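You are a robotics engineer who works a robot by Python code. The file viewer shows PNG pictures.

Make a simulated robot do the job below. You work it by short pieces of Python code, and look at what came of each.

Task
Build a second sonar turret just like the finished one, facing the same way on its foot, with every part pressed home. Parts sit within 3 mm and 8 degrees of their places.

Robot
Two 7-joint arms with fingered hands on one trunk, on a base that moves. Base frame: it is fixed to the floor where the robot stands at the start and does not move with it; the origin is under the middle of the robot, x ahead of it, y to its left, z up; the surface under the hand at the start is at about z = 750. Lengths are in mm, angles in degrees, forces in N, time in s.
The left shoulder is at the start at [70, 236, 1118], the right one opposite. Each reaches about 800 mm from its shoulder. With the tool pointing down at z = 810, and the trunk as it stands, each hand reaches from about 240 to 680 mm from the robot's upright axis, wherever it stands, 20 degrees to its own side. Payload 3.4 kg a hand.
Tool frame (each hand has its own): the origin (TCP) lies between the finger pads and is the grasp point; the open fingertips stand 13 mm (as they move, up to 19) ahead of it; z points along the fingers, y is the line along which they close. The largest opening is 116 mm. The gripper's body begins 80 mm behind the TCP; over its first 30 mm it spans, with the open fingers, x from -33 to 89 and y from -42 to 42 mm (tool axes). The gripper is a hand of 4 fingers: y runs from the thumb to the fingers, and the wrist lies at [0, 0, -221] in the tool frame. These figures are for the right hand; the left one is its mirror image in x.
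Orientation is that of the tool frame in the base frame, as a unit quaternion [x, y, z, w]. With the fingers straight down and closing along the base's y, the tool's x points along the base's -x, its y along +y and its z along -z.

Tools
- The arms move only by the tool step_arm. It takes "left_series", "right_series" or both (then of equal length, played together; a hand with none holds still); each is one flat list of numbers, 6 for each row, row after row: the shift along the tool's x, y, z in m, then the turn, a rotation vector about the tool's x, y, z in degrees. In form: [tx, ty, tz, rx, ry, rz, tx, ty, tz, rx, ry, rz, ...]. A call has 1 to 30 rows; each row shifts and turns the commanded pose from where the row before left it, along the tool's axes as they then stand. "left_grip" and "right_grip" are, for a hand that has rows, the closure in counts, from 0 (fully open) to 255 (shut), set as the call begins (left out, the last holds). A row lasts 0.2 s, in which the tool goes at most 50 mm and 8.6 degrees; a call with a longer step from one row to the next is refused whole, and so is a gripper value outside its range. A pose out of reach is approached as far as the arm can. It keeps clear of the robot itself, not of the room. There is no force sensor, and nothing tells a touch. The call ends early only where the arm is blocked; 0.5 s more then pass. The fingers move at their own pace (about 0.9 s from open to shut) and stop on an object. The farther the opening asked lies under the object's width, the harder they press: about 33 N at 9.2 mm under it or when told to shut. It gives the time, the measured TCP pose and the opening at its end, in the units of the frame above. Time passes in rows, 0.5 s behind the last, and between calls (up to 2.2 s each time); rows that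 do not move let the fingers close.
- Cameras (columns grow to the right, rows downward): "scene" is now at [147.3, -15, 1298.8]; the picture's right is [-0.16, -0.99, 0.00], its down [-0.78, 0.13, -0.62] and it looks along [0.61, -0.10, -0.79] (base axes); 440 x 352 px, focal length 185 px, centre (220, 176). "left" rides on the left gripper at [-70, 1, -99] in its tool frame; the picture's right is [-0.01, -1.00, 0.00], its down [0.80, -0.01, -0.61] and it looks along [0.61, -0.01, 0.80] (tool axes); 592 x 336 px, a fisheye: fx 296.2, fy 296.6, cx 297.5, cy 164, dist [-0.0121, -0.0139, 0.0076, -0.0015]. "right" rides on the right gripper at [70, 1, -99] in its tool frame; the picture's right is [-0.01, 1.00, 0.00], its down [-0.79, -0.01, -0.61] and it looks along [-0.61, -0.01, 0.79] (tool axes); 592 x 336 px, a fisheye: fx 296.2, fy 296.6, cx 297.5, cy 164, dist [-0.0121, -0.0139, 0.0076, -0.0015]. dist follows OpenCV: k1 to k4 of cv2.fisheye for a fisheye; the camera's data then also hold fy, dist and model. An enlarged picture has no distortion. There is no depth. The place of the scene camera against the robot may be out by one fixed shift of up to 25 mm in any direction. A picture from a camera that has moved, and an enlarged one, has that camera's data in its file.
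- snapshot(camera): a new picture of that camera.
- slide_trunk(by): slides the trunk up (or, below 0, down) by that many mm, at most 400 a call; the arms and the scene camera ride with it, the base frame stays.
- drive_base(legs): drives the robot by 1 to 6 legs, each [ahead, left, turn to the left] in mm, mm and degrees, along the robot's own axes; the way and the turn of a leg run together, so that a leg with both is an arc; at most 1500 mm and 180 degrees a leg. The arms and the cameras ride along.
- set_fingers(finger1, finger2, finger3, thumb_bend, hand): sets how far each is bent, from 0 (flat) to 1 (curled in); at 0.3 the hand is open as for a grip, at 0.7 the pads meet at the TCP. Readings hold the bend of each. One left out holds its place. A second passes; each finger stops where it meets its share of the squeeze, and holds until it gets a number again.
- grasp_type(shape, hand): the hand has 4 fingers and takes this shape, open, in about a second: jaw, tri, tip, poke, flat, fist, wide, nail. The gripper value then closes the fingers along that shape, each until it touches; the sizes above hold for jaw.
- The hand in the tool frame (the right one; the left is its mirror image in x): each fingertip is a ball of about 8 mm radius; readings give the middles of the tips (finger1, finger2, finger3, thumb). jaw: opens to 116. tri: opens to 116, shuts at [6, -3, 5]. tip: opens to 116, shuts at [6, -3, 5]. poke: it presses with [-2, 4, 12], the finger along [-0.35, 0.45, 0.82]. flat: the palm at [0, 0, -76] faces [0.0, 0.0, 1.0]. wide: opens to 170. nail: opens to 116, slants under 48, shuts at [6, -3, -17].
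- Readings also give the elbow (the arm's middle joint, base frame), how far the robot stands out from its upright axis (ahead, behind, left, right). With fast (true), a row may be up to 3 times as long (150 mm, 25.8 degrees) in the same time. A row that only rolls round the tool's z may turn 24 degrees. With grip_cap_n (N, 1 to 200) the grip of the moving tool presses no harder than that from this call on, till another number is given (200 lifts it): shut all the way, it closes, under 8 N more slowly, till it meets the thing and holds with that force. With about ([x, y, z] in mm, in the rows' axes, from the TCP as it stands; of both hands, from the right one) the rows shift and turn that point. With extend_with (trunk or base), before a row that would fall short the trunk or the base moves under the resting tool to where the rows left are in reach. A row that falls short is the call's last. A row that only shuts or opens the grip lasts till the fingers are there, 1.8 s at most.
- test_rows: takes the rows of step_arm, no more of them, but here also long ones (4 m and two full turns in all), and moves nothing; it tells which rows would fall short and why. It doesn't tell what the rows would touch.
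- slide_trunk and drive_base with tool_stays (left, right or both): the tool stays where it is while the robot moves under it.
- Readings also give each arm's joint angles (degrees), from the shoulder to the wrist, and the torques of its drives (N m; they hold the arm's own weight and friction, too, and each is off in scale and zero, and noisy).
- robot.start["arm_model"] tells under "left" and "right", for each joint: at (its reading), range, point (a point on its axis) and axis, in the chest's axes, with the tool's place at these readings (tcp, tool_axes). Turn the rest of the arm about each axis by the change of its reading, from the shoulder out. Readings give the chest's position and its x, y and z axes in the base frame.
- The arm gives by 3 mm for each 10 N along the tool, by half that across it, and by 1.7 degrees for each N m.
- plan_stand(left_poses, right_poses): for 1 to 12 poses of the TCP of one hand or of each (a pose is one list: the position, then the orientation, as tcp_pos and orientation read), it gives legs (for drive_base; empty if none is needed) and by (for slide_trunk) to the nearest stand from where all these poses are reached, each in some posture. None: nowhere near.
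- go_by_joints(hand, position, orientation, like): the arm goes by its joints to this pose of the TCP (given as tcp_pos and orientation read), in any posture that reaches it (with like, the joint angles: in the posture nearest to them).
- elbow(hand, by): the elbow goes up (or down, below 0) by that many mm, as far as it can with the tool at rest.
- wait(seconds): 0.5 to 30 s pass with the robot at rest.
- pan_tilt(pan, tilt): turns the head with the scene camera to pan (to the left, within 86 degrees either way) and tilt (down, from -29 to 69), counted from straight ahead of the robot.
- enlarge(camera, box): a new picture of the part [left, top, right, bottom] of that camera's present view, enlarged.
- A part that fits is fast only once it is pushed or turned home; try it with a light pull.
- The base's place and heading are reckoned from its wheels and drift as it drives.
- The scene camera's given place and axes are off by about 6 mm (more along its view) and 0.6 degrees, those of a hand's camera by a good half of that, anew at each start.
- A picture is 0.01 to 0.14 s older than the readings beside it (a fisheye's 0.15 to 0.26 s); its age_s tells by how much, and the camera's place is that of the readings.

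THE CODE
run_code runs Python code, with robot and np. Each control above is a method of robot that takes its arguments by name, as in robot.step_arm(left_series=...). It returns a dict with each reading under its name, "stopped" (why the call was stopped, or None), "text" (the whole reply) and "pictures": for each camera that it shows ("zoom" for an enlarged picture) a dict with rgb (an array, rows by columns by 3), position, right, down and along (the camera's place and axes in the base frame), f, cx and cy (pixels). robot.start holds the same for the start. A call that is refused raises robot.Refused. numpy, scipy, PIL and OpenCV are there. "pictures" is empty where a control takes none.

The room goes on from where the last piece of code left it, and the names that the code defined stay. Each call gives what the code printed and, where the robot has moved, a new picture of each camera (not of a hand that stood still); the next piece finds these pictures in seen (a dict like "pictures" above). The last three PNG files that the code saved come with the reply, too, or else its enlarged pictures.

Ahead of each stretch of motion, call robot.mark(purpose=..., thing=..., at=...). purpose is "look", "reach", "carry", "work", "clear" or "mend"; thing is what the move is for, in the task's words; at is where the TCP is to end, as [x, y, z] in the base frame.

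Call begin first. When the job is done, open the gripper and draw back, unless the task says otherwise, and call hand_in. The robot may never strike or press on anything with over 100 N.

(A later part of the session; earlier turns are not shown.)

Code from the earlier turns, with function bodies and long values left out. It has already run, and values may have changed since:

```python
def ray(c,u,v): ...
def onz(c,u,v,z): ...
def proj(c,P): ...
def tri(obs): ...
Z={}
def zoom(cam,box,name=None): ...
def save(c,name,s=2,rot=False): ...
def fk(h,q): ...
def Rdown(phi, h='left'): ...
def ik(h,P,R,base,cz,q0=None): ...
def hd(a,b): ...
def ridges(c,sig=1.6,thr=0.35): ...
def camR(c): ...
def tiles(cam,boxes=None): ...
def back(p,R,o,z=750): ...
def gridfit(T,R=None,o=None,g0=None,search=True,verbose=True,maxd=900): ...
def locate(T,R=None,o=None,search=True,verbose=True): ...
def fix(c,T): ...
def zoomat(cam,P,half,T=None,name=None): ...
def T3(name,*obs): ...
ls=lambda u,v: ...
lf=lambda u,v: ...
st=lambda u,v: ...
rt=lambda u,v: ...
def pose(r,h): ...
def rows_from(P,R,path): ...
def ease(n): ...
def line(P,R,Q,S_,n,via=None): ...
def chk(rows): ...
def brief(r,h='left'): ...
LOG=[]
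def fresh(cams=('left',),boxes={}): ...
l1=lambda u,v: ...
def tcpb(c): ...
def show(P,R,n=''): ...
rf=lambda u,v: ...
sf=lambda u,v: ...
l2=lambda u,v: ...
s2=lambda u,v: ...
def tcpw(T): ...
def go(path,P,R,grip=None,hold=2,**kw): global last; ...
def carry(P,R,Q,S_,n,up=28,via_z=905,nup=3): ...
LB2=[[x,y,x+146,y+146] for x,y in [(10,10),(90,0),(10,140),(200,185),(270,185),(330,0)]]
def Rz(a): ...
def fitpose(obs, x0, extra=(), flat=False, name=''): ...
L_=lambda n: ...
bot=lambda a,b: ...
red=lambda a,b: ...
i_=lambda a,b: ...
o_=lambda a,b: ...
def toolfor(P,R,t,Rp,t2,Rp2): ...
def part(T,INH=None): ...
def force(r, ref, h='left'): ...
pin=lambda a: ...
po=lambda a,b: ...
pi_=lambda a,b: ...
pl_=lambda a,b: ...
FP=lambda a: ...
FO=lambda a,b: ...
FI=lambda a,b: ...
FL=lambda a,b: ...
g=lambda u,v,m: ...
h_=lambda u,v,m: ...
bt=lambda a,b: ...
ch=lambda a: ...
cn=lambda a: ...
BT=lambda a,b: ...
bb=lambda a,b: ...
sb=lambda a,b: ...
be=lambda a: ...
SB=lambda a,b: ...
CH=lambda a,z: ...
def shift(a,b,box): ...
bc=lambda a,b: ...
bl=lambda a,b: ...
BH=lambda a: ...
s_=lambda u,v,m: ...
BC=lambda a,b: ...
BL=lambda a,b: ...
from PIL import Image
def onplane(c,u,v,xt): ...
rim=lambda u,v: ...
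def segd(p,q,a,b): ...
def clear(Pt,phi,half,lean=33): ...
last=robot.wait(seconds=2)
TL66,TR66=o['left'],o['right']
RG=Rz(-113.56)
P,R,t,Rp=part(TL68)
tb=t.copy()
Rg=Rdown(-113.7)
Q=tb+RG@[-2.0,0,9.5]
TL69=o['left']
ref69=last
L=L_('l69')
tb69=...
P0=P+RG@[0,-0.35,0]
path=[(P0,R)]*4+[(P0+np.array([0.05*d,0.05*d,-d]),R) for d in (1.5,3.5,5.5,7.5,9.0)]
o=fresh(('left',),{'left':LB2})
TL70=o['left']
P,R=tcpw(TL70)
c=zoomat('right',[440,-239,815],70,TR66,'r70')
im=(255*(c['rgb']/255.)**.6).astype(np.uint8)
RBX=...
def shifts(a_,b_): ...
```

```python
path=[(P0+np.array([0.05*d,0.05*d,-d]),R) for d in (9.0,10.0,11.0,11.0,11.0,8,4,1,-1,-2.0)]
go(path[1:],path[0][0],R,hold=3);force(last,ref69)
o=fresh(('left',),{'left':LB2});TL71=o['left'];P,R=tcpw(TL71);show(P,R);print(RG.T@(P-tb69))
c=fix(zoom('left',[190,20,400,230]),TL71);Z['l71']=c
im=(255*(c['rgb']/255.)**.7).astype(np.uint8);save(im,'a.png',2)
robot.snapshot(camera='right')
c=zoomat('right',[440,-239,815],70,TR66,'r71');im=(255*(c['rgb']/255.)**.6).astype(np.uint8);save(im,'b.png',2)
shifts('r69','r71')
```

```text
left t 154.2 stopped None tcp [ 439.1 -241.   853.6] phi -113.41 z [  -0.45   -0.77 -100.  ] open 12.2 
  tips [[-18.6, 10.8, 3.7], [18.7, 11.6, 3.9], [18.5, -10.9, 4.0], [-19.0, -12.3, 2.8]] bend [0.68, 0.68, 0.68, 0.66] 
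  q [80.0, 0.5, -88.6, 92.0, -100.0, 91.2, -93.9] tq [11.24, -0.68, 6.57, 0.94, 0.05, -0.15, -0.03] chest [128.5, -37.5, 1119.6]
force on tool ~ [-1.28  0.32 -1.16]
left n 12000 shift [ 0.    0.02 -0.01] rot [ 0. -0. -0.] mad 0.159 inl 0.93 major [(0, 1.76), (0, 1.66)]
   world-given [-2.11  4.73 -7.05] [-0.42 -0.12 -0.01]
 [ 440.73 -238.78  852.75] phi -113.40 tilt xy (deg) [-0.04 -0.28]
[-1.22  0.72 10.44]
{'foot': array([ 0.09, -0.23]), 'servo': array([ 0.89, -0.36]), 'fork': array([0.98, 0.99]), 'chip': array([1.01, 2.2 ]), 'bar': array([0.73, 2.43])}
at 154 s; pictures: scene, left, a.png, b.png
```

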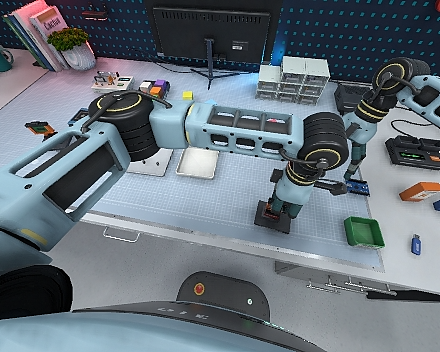

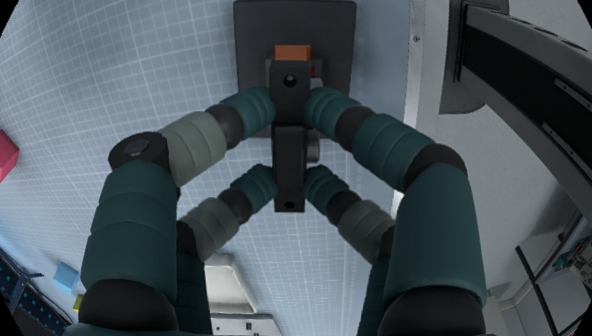

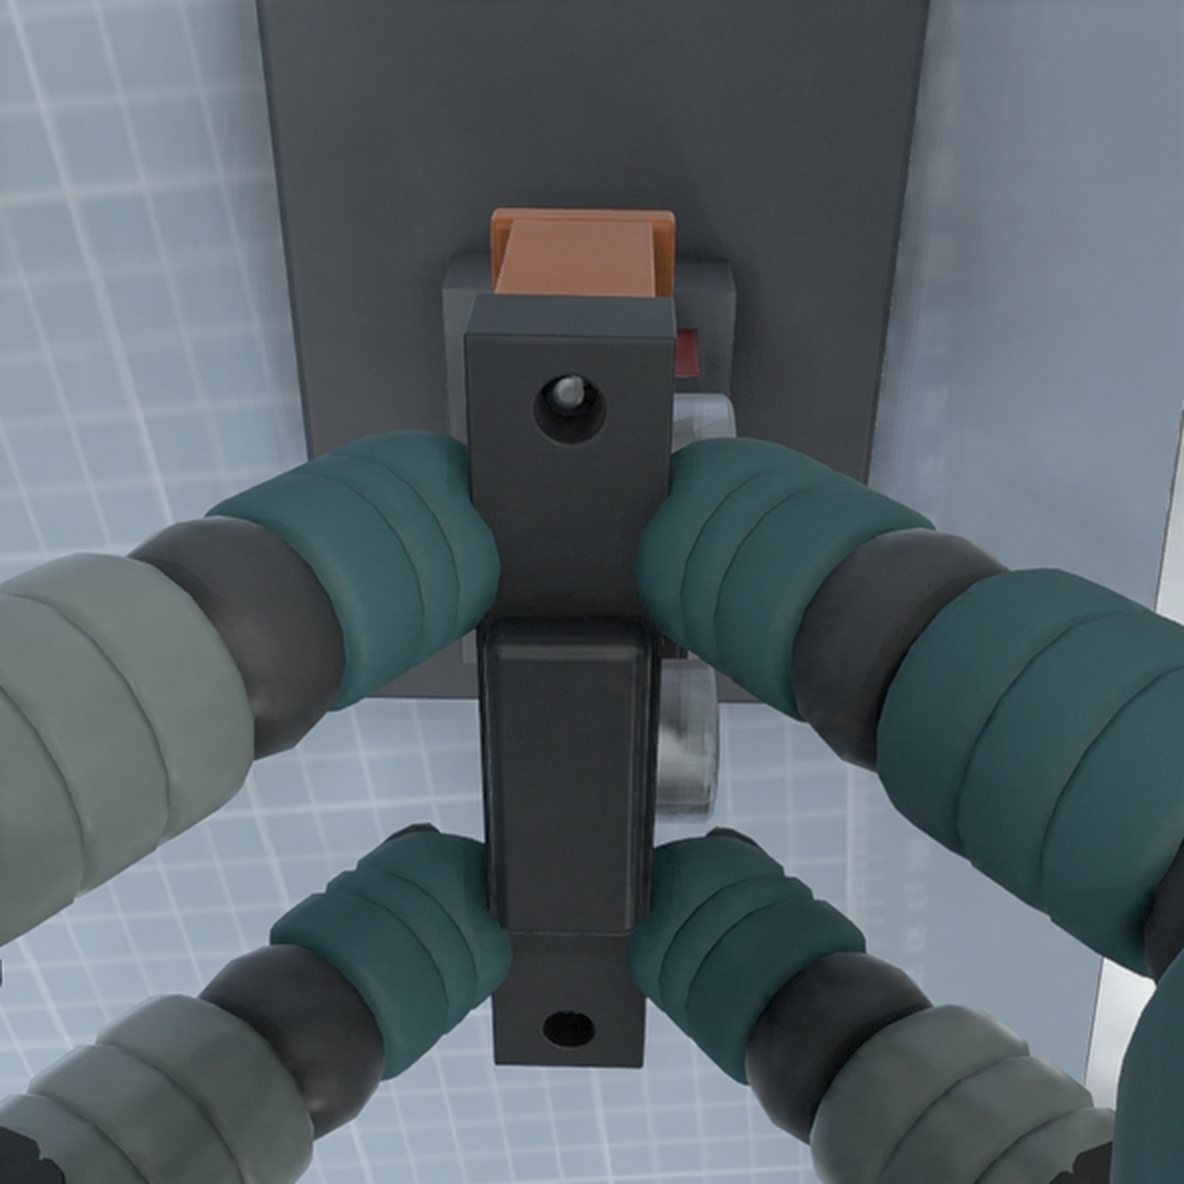

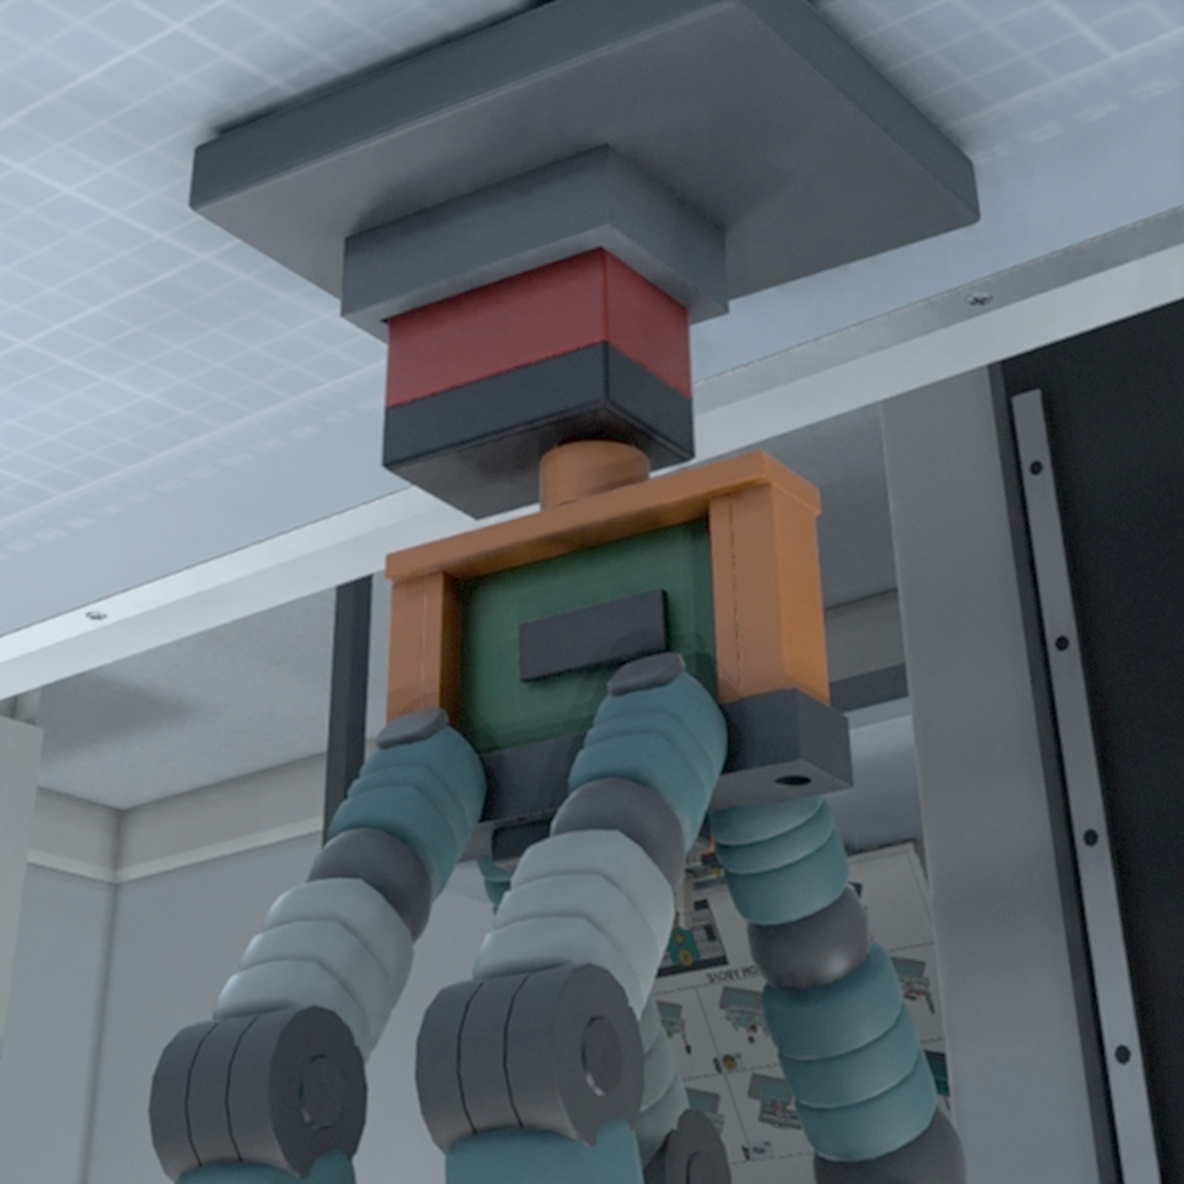

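```python
robot.mark(purpose='mend',thing='servo, seat it in the foot again',at=[444,-230,795])
Q=P+RG@[-0.8,-0.2,-2.7]
go(line(P,R,Q,R,2),P,R,hold=1)
SG=np.array([443.55,-230.3,794.8]);RS=Rdown(-113.75)
path=[(Q,R)]+line(Q,R,SG,RS,8,via=[np.r_[SG[:2],832]])
go(path,Q,R,grip=165);force(last,ref69)
o=fresh(('left',),{'left':LB2});TL72=o['left'];P,R=tcpw(TL72);show(P,R);print(RG.T@(P-SG))
c=fix(zoom('left',[170,40,420,290]),TL72);Z['l72']=c
im=(255*(c['rgb']/255.)**.7).astype(np.uint8);save(im,'a.png',2)
robot.snapshot(camera='right')
c=zoomat('right',[440,-239,815],70,TR66,'r72');im=(255*(c['rgb']/255.)**.6).astype(np.uint8);save(im,'b.png',2)
shifts('r69','r72')
```

```text
left t 155.0 stopped None tcp [ 439.7 -239.4  852.2] phi -113.51 z [  -0.45   -0.77 -100.  ] open 12.2 
  tips [[-18.6, 10.8, 3.7], [18.7, 11.6, 3.9], [18.5, -10.9, 4.0], [-19.0, -12.3, 2.8]] bend [0.68, 0.68, 0.68, 0.66] 
  q [79.8, 0.8, -88.9, 92.4, -100.3, 90.9, -93.8] tq [10.92, 0.07, 5.74, 1.38, 0.11, 0.05, -0.04] chest [128.4, -37.6, 1119.6]
left t 158.1 stopped None tcp [ 442.6 -231.5  795.8] phi -113.92 z [  -0.49    0.39 -100.  ] open 41.1 
  tips [[-18.6, 28.8, 4.2], [19.4, 27.5, 3.8], [18.7, -27.9, 4.2], [-18.3, -29.6, 5.1]] bend [0.56, 0.56, 0.56, 0.56] 
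  q [75.5, 1.8, -94.2, 90.9, -104.5, 85.8, -95.4] tq [10.27, -1.43, 5.4, 1.66, -0.01, -0.11, 0.04] chest [128.4, -37.4, 1119.6]
force on tool ~ [ 0.58 -0.01  1.22]
left n 12000 shift [-0.01 -0.01  0.01] rot [-0.  0.  0.] mad 0.152 inl 0.92 major [(0, 1.8), (0, 1.61)]
   world-given [-0.86  5.16 -3.72] [-0.41 -0.23  0.  ]
 [ 443.66 -228.84  797.08] phi -113.92 tilt xy (deg) [-0.09  0.3 ]
[-1.38 -0.48  2.28]
{'foot': array([ 0.37, -0.16]), 'servo': array([0.34, 0.1 ]), 'fork': array([ 6.76, -4.34]), 'chip': array([0.5 , 0.12]), 'bar': array([ 3.36, -0.69])}
at 158 s; pictures: scene, left, a.png, b.png
```

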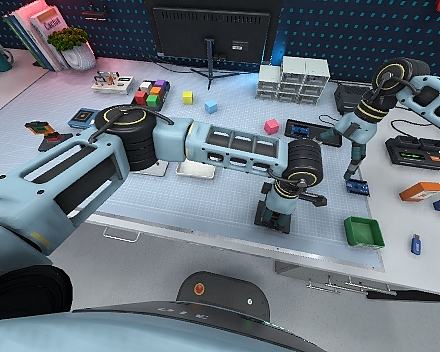

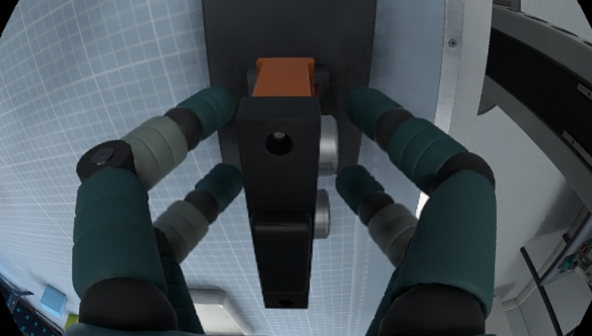

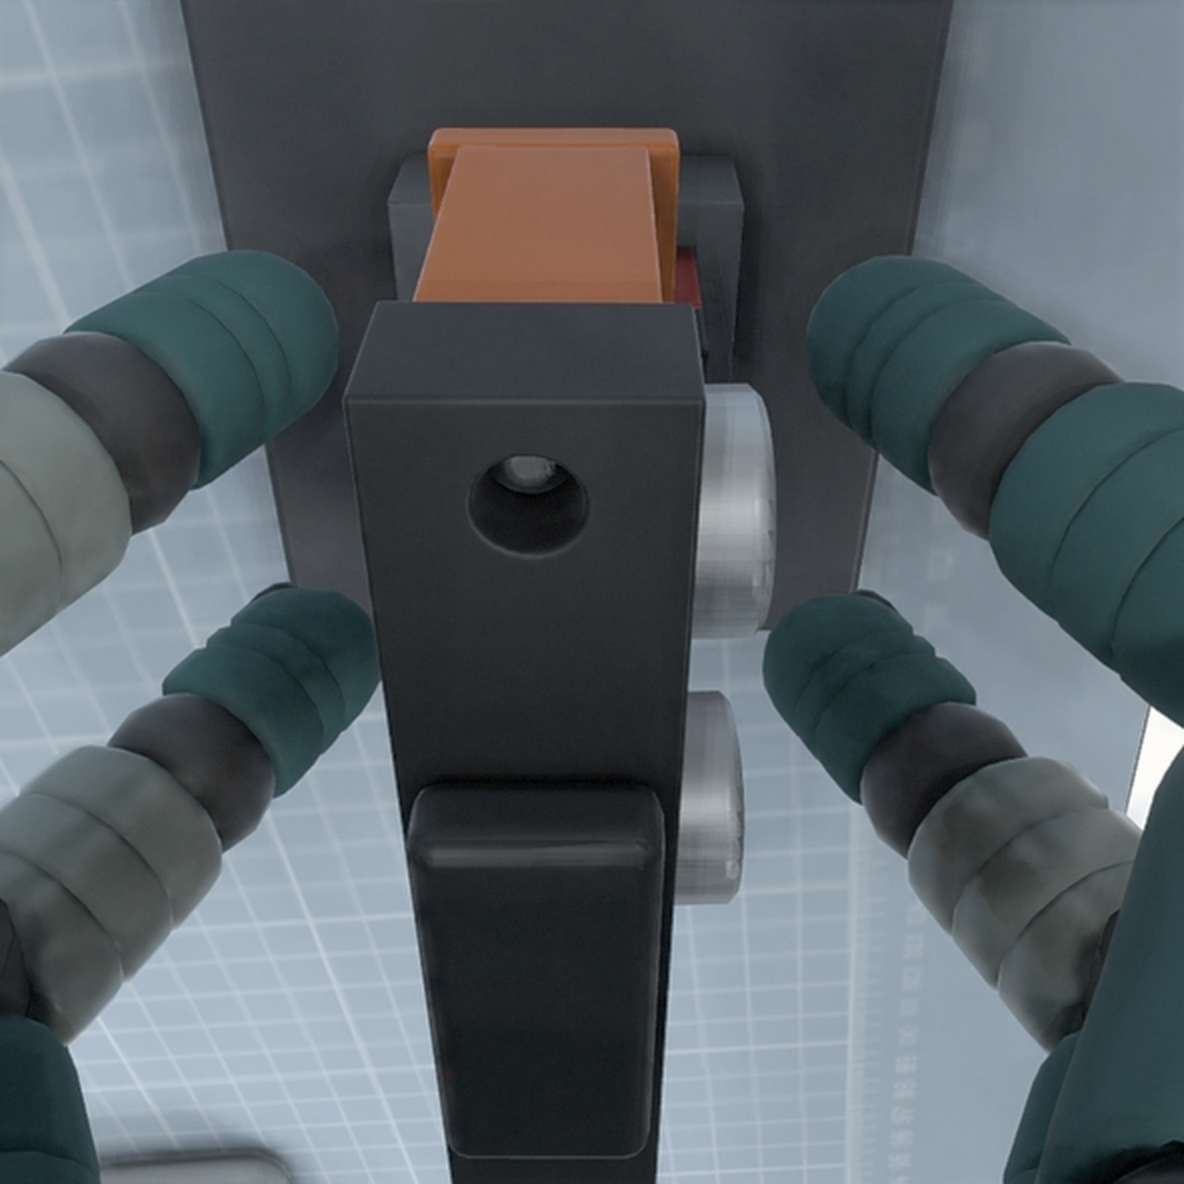

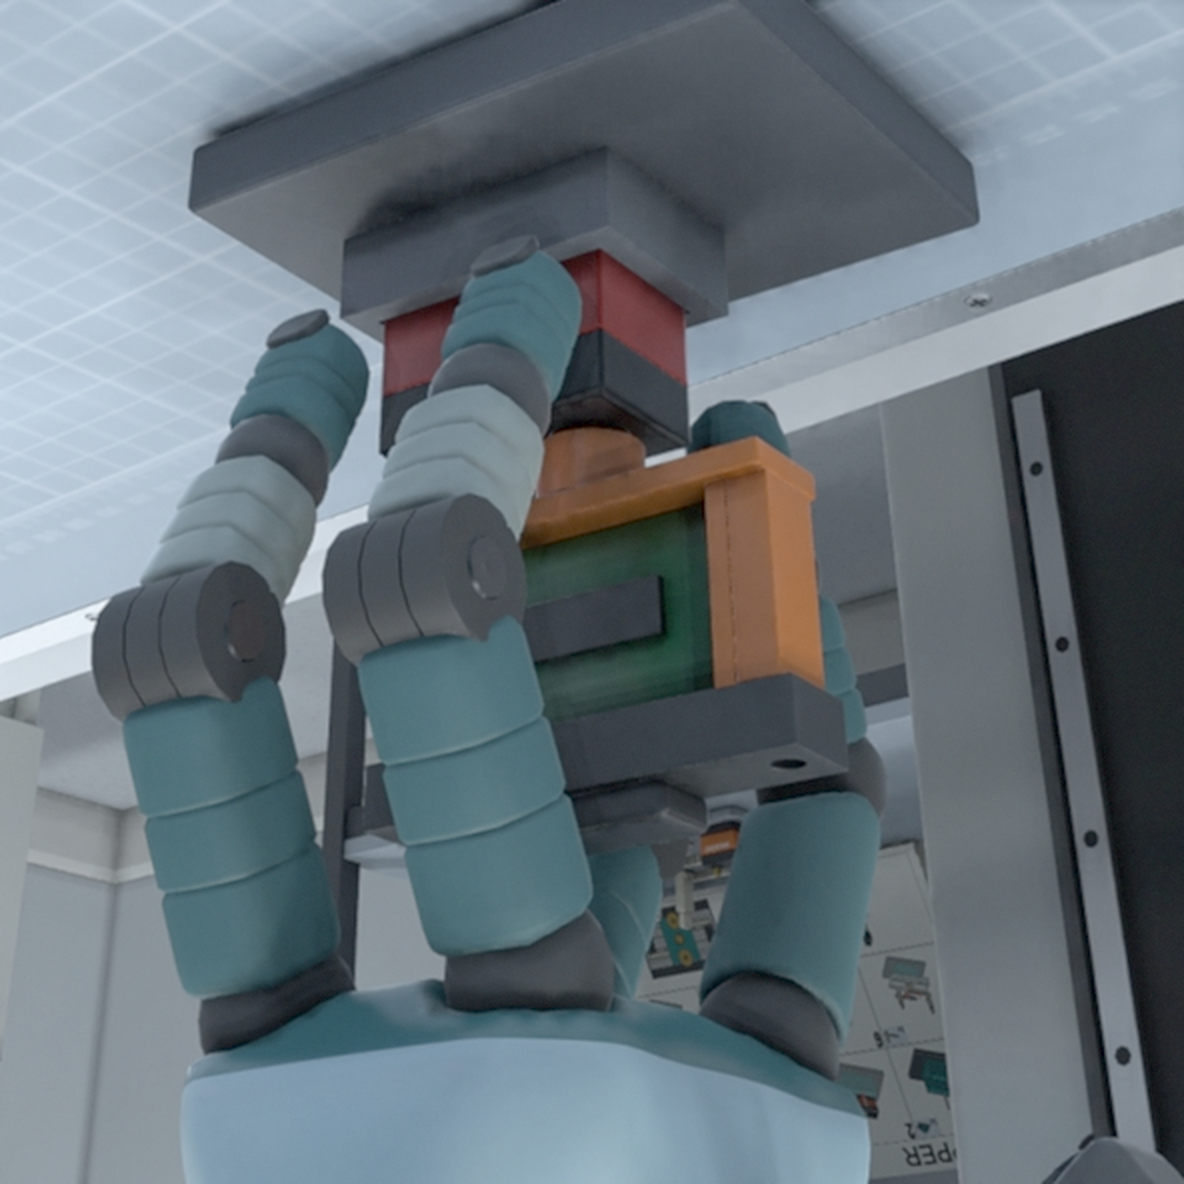

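```python
names=['l0_fin','r_fin','r_fin2','s_fin','s_fin2','s2_fin']
W=Image.new('RGB',(1800,1200))
for k,n in enumerate(names):
    i=Image.fromarray((255*(Z[n]['rgb']/255.)**.7).astype(np.uint8));i=i.resize((600,int(600*i.height/i.width)),Image.LANCZOS);W.paste(i,((k%3)*600,(k//3)*600))
    print(n,Z[n]['position'])
W.save('a.png')
robot.snapshot(camera='scene')
c=zoomat('scene',[826,509,810],20,None,'sf72');save((255*(c['rgb']/255.)**.7).astype(np.uint8),'b.png',3)
```

```text
l0_fin [ 776.17  -13.39 1086.26]
r_fin [ 391.4 -168.6 1174.9]
r_fin2 [ 391.1 -168.6 1174.9]
s_fin [ 147.3  -15.  1298.8]
s_fin2 [ 141.5   68.1 1323.5]
s2_fin [ 267.54  -64.09 1282.79]
at 158 s; pictures: a.png, b.png
```

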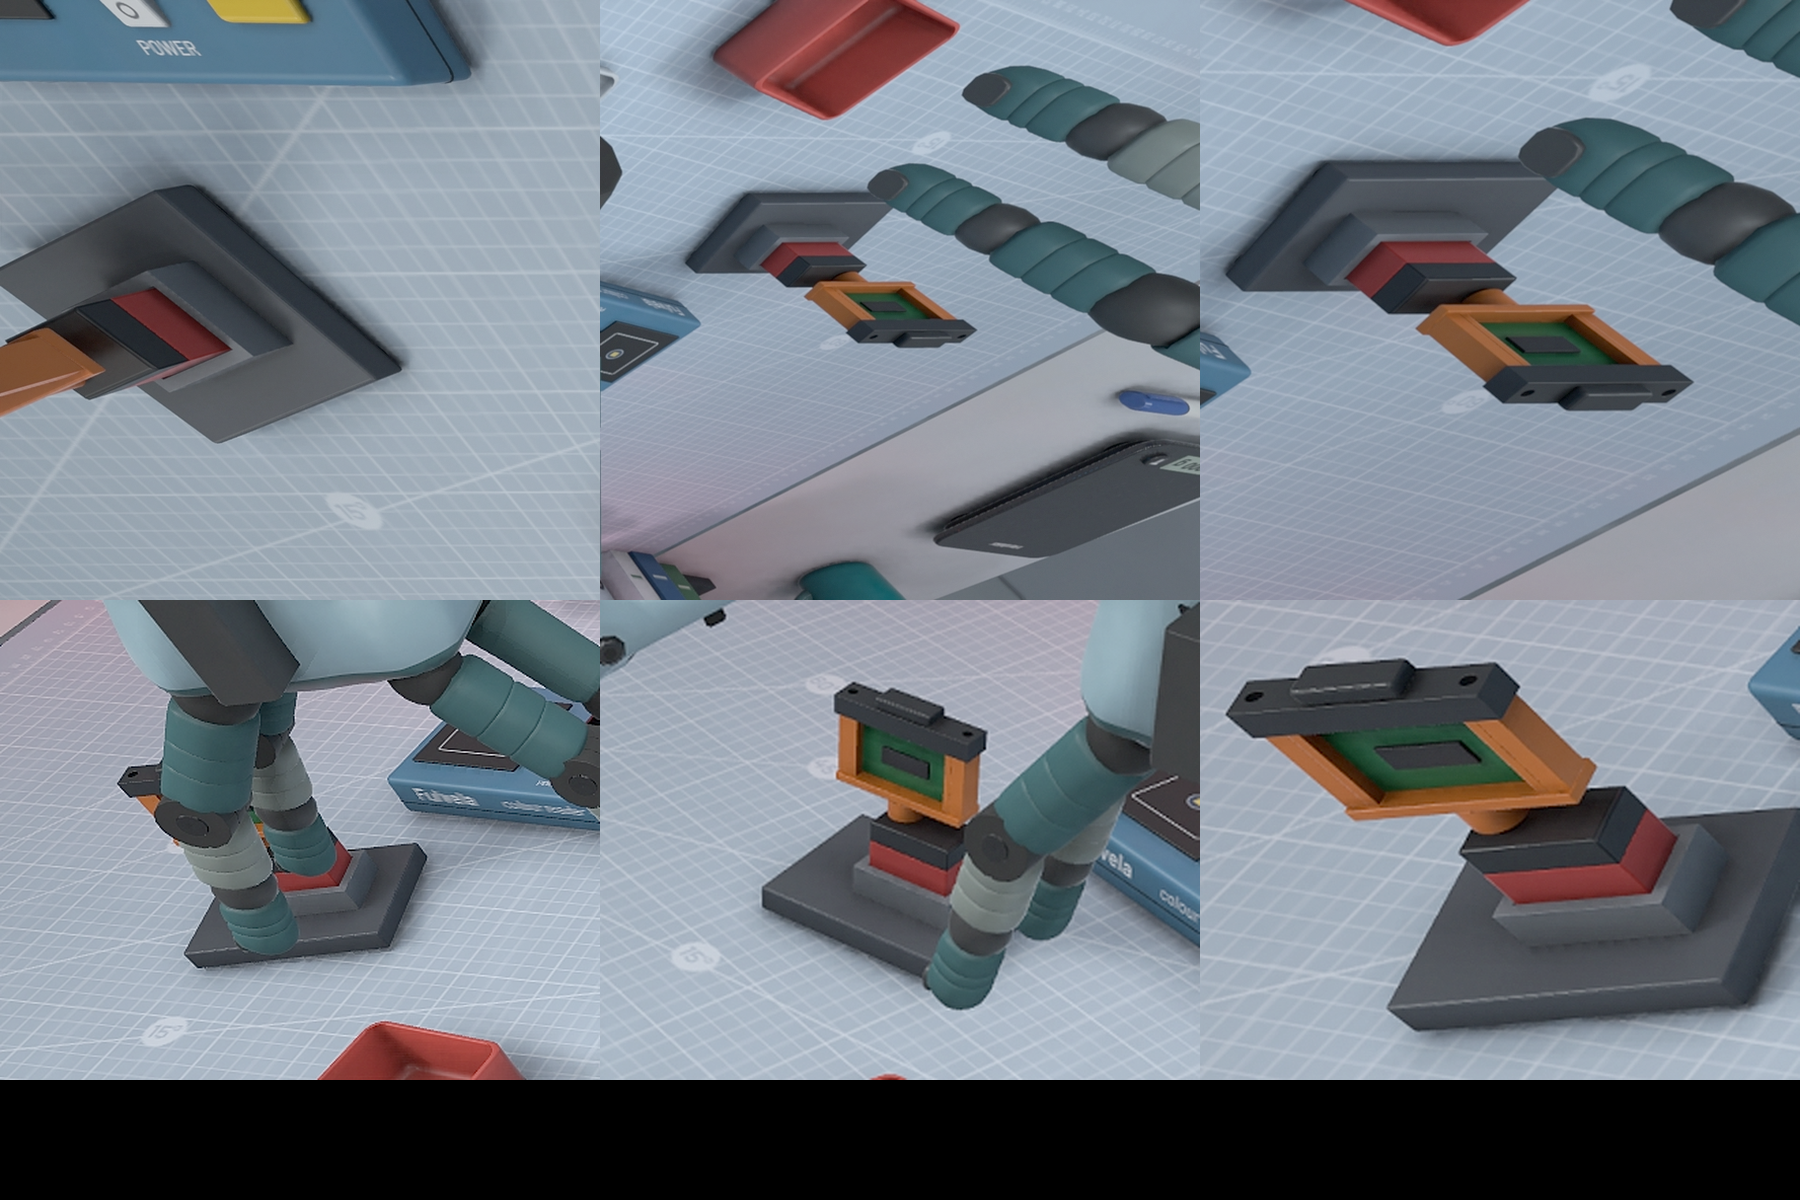

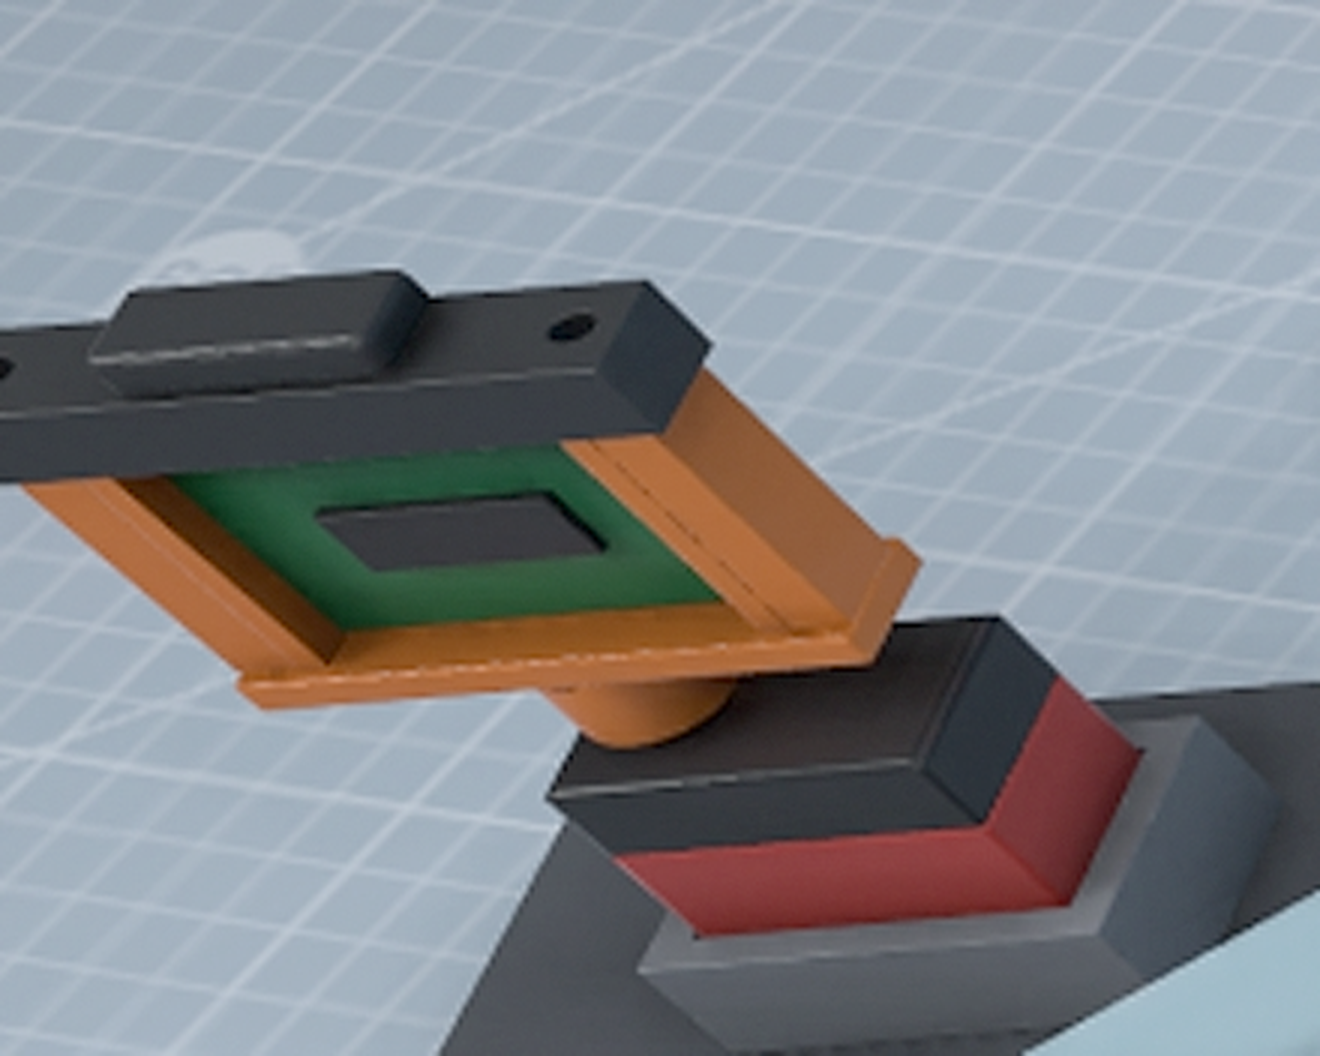

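```python
ref72=last
robot.mark(purpose='work',thing='servo, press it home',at=[444,-230,793])
P0=SG+RG@[-0.3,0.05,0.2]
path=[(P0,RS)]*4+[(P0+np.array([0.04*d,0.04*d,-d]),RS) for d in (1.5,3.5,5.5,7.5,9.5)]
go(path,P,R,grip=255,hold=3,grip_cap_n=25);force(last,ref72)
o=fresh(('left',),{'left':LB2});TL73=o['left'];P,R=tcpw(TL73);show(P,R);print(RG.T@(P-SG))
robot.snapshot(camera='right')
c=zoomat('right',[440,-239,815],70,TR66,'r73');im=(255*(c['rgb']/255.)**.6).astype(np.uint8);save(im,'b.png',2)
RBX=dict(foot=(640,140,740,240),foot2=(900,120,990,240),servo=(640,345,690,420),servo_b=(660,395,690,440),fork=(740,440,810,500),chip=(625,560,680,645),bar=(745,700,830,780))
shifts('r72','r73')
```

```text
left t 160.6 stopped None tcp [ 443.6 -232.3  792. ] phi -114.08 z [   0.27   -0.78 -100.  ] open 20.7 
  tips [[-19.3, 17.1, 3.5], [19.5, 15.6, 4.7], [18.9, -17.8, 3.8], [-19.2, -16.0, 4.6]] bend [0.64, 0.65, 0.64, 0.63] 
  q [75.1, 1.7, -94.8, 90.5, -105.4, 84.7, -95.6] tq [6.82, 0.45, 0.83, -0.38, -0.38, -0.38, 0.01] chest [126.9, -35.3, 1119.3]
force on tool ~ [-2.48  1.59 15.28]
left n 12000 shift [-0.01 -0.04  0.01] rot [0. 0. 0.] mad 0.146 inl 0.93 major [(0, 1.78), (0, 1.59)]
   world-given [-2.18  5.08 -5.45] [-0.37 -0.19 -0.05]
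 [ 443.5  -230.44  790.68] phi -114.00 tilt xy (deg) [ 0.44 -0.4 ]
[ 0.15  0.01 -4.12]
{'foot': array([-0.26, -0.69]), 'foot2': array([-0.09, -0.56]), 'servo': array([2.51, 2.18]), 'servo_b': array([ 6.76, -6.76]), 'fork': array([-0.65, -0.71]), 'chip': array([-0.58, -0.75]), 'bar': array([-0.71, -0.85])}
at 161 s; pictures: scene, left, b.png
```

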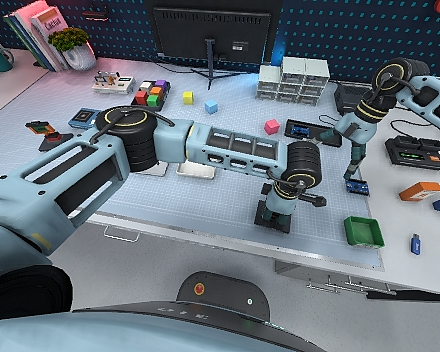

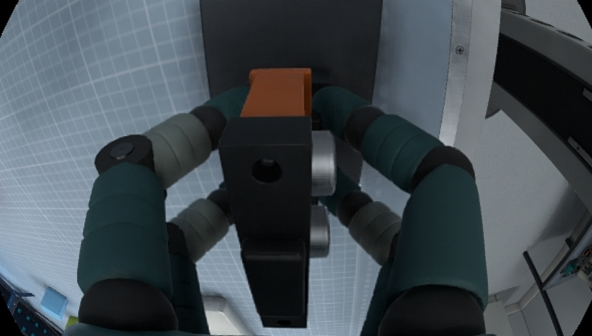

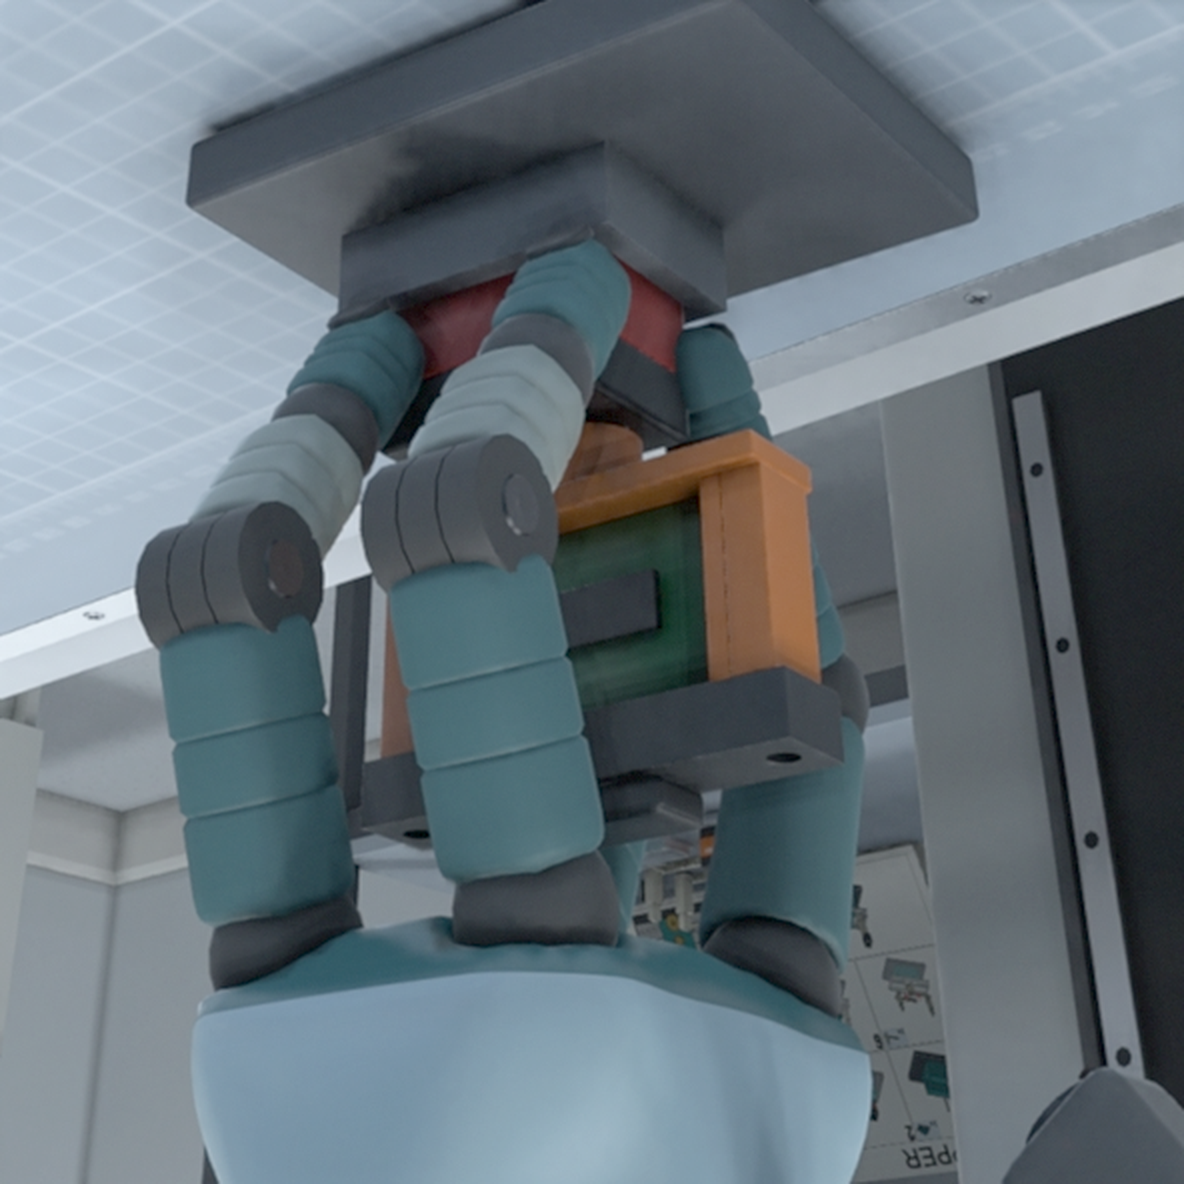

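```python
c=Z['r69']
def vert(c,p0,p1,z0):
    X=onz(c,p0[0]/2,p0[1]/2,z0);o,d=ray(c,p1[0]/2,p1[1]/2);s=((X-o)[:2]@d[:2])/(d[:2]@d[:2]);return X,(o+s*d)
print(vert(c,(605,147),(607,225),764));print(vert(c,(344,239),(341,315),764))
c=zoomat('right',[440,-239,780],24,TR66,'r73z');im=(255*(c['rgb']/255.)**.6).astype(np.uint8);save(im,'a.png',2)
c=fix(zoom('left',[170,40,420,290]),TL73);Z['l73']=c
save((255*(c['rgb']/255.)**.6).astype(np.uint8),'b.png',2)
for T in LOG:
    if T['cam']=='left' and abs(T['read']['time']-71.0)<.1: print(T['read']['left_fingertips'])
```

```text
(array([ 448.66, -259.03,  764.  ]), array([ 448.65, -259.04,  777.15]))
(array([ 468.93, -214.21,  764.  ]), array([ 468.74, -214.31,  777.28]))
[[-19.0, 17.5, 4.8], [19.2, 15.8, 3.3], [19.4, -17.4, 3.9], [-19.1, -16.0, 4.1]]
at 161 s; pictures: a.png, b.png
```

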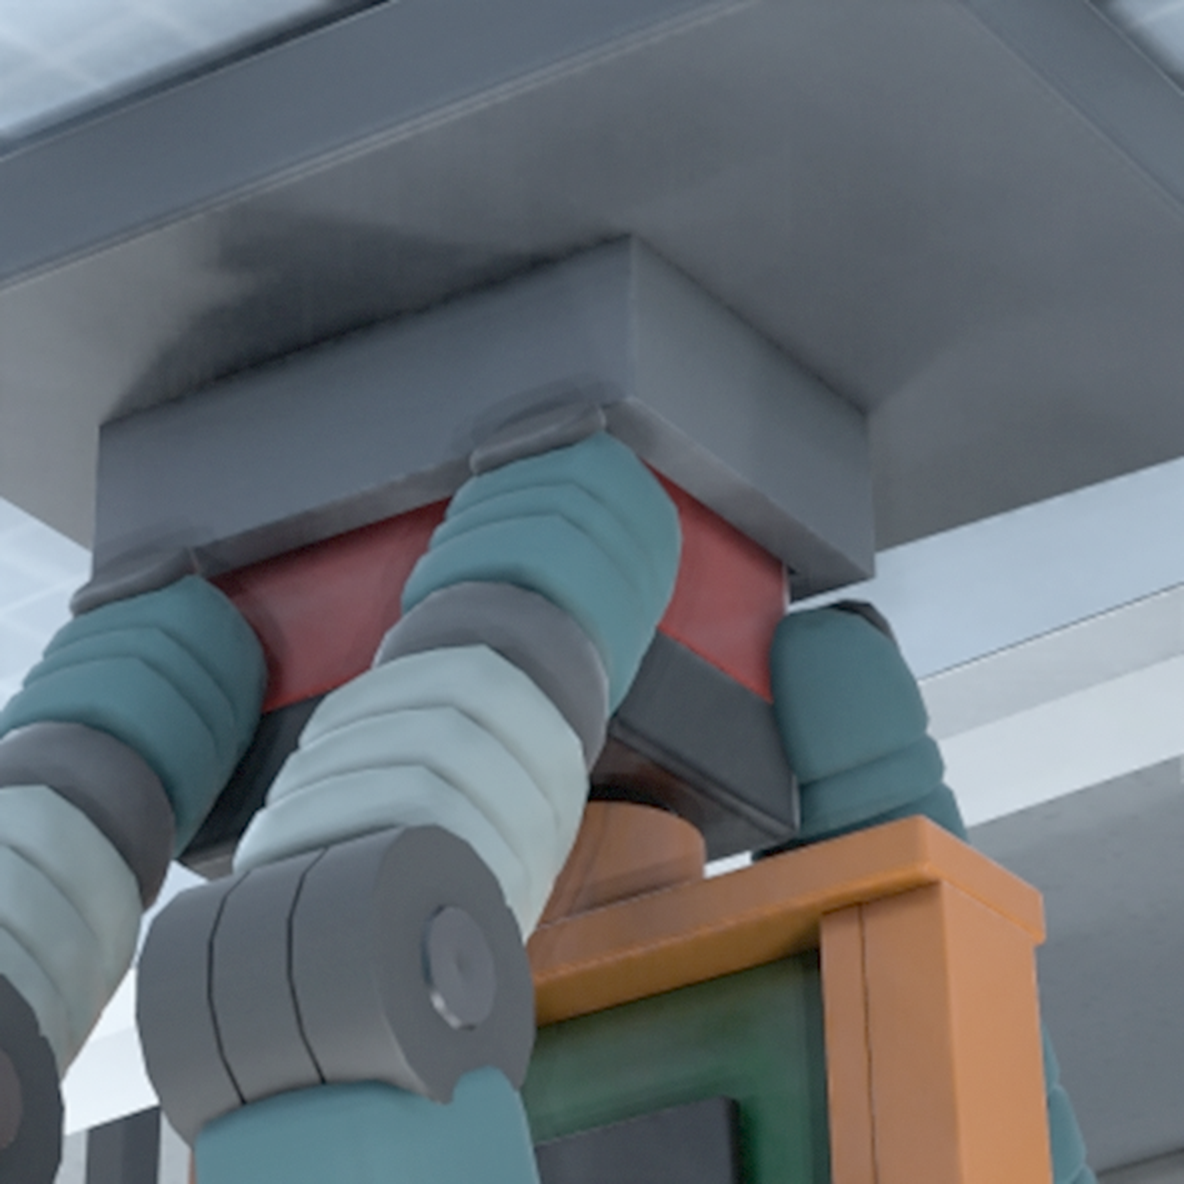

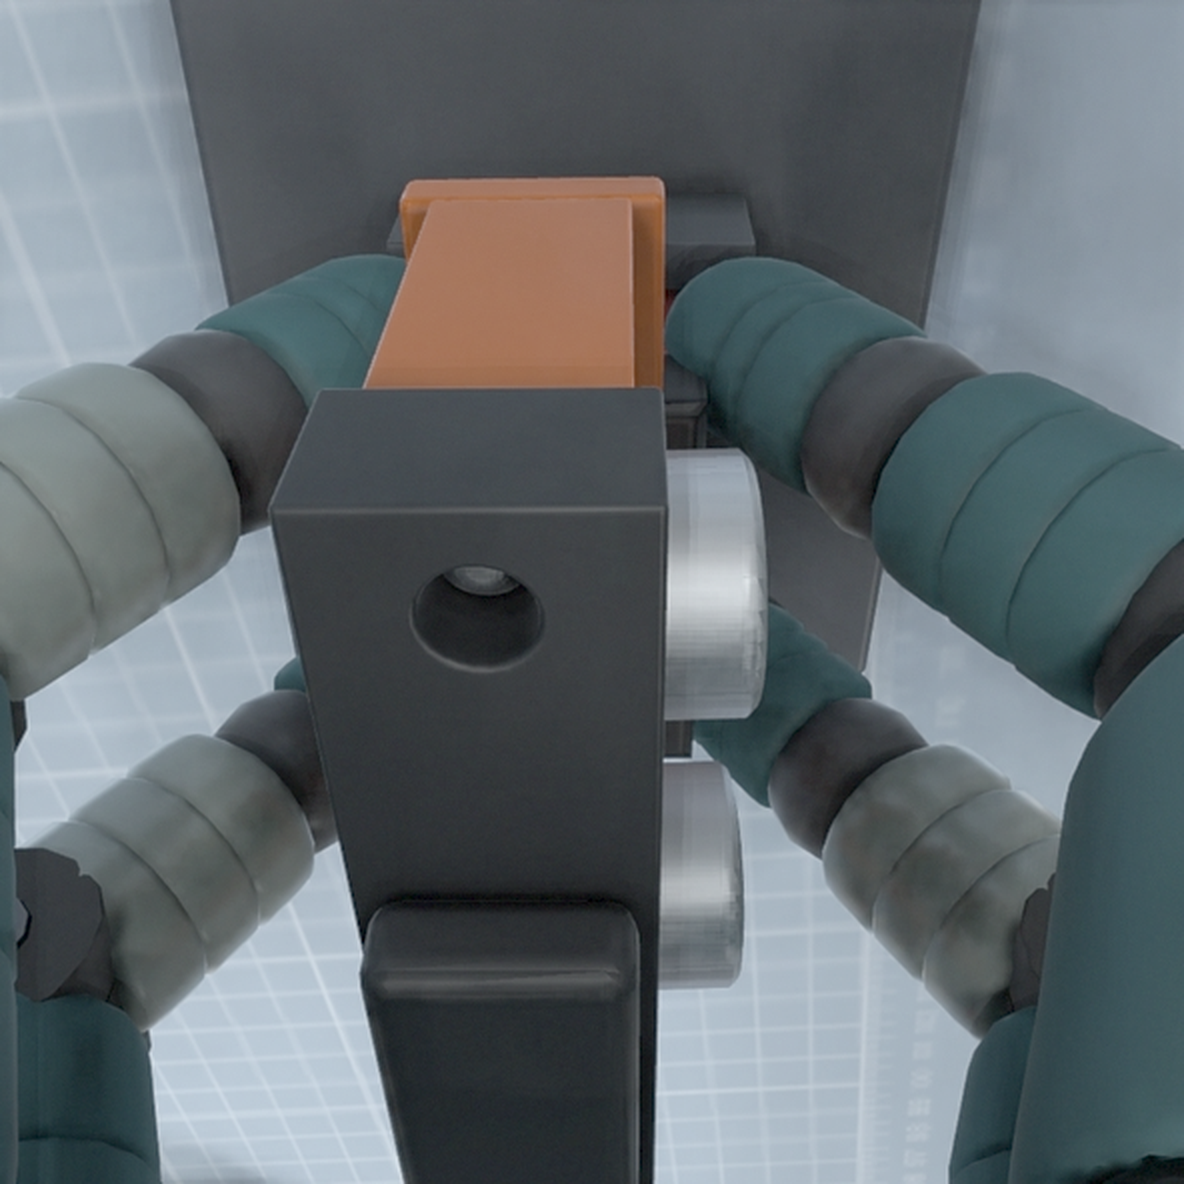

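```python
path=[(P0+np.array([0.04*d,0.04*d,-d]),RS) for d in (9.5,7,4.5,3.0,2.3)]
go(path[1:],path[0][0],RS,hold=3);force(last,ref72)
o=fresh(('left',),{'left':LB2});TL74=o['left'];P,R=tcpw(TL74);show(P,R);print(RG.T@(P-SG))
robot.snapshot(camera='right')
c=zoomat('right',[440,-239,815],70,TR66,'r74');im=(255*(c['rgb']/255.)**.6).astype(np.uint8);save(im,'b.png',2)
RBX.pop('servo');RBX.pop('servo_b')
shifts('r72','r74');shifts('r73','r74')
```

```text
left t 162.1 stopped None tcp [ 442.9 -232.1  792.7] phi -113.99 z [   0.33   -0.5  -100.  ] open 20.6 
  tips [[-19.3, 17.1, 3.5], [19.5, 15.6, 4.7], [18.9, -17.8, 3.8], [-19.2, -16.0, 4.6]] bend [0.64, 0.65, 0.64, 0.63] 
  q [75.2, 1.8, -94.7, 90.8, -105.3, 84.9, -95.4] tq [10.94, 0.53, 5.38, 0.68, -0.43, -0.02, 0.02] chest [127.6, -36.5, 1119.0]
force on tool ~ [-3.29 -0.84  0.26]
left n 12000 shift [ 0.   -0.01 -0.01] rot [ 0. -0.  0.] mad 0.153 inl 0.92 major [(0, 1.76), (0, 1.54)]
   world-given [-1.37  4.56 -6.59] [-0.34 -0.15 -0.03]
 [ 443.54 -230.51  791.25] phi -113.97 tilt xy (deg) [ 0.35 -0.26]
[ 0.2   0.08 -3.55]
{'foot': array([-0.04, -0.31]), 'foot2': array([-0.14, -0.3 ]), 'fork': array([-0.58, -0.48]), 'chip': array([-0.48, -0.47]), 'bar': array([-0.58, -0.59])}
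{'foot': array([0.05, 0.23]), 'foot2': array([-0.04,  0.24]), 'fork': array([0.05, 0.32]), 'chip': array([0.1 , 0.28]), 'bar': array([0.1 , 0.26])}
at 162 s; pictures: scene, b.png
```

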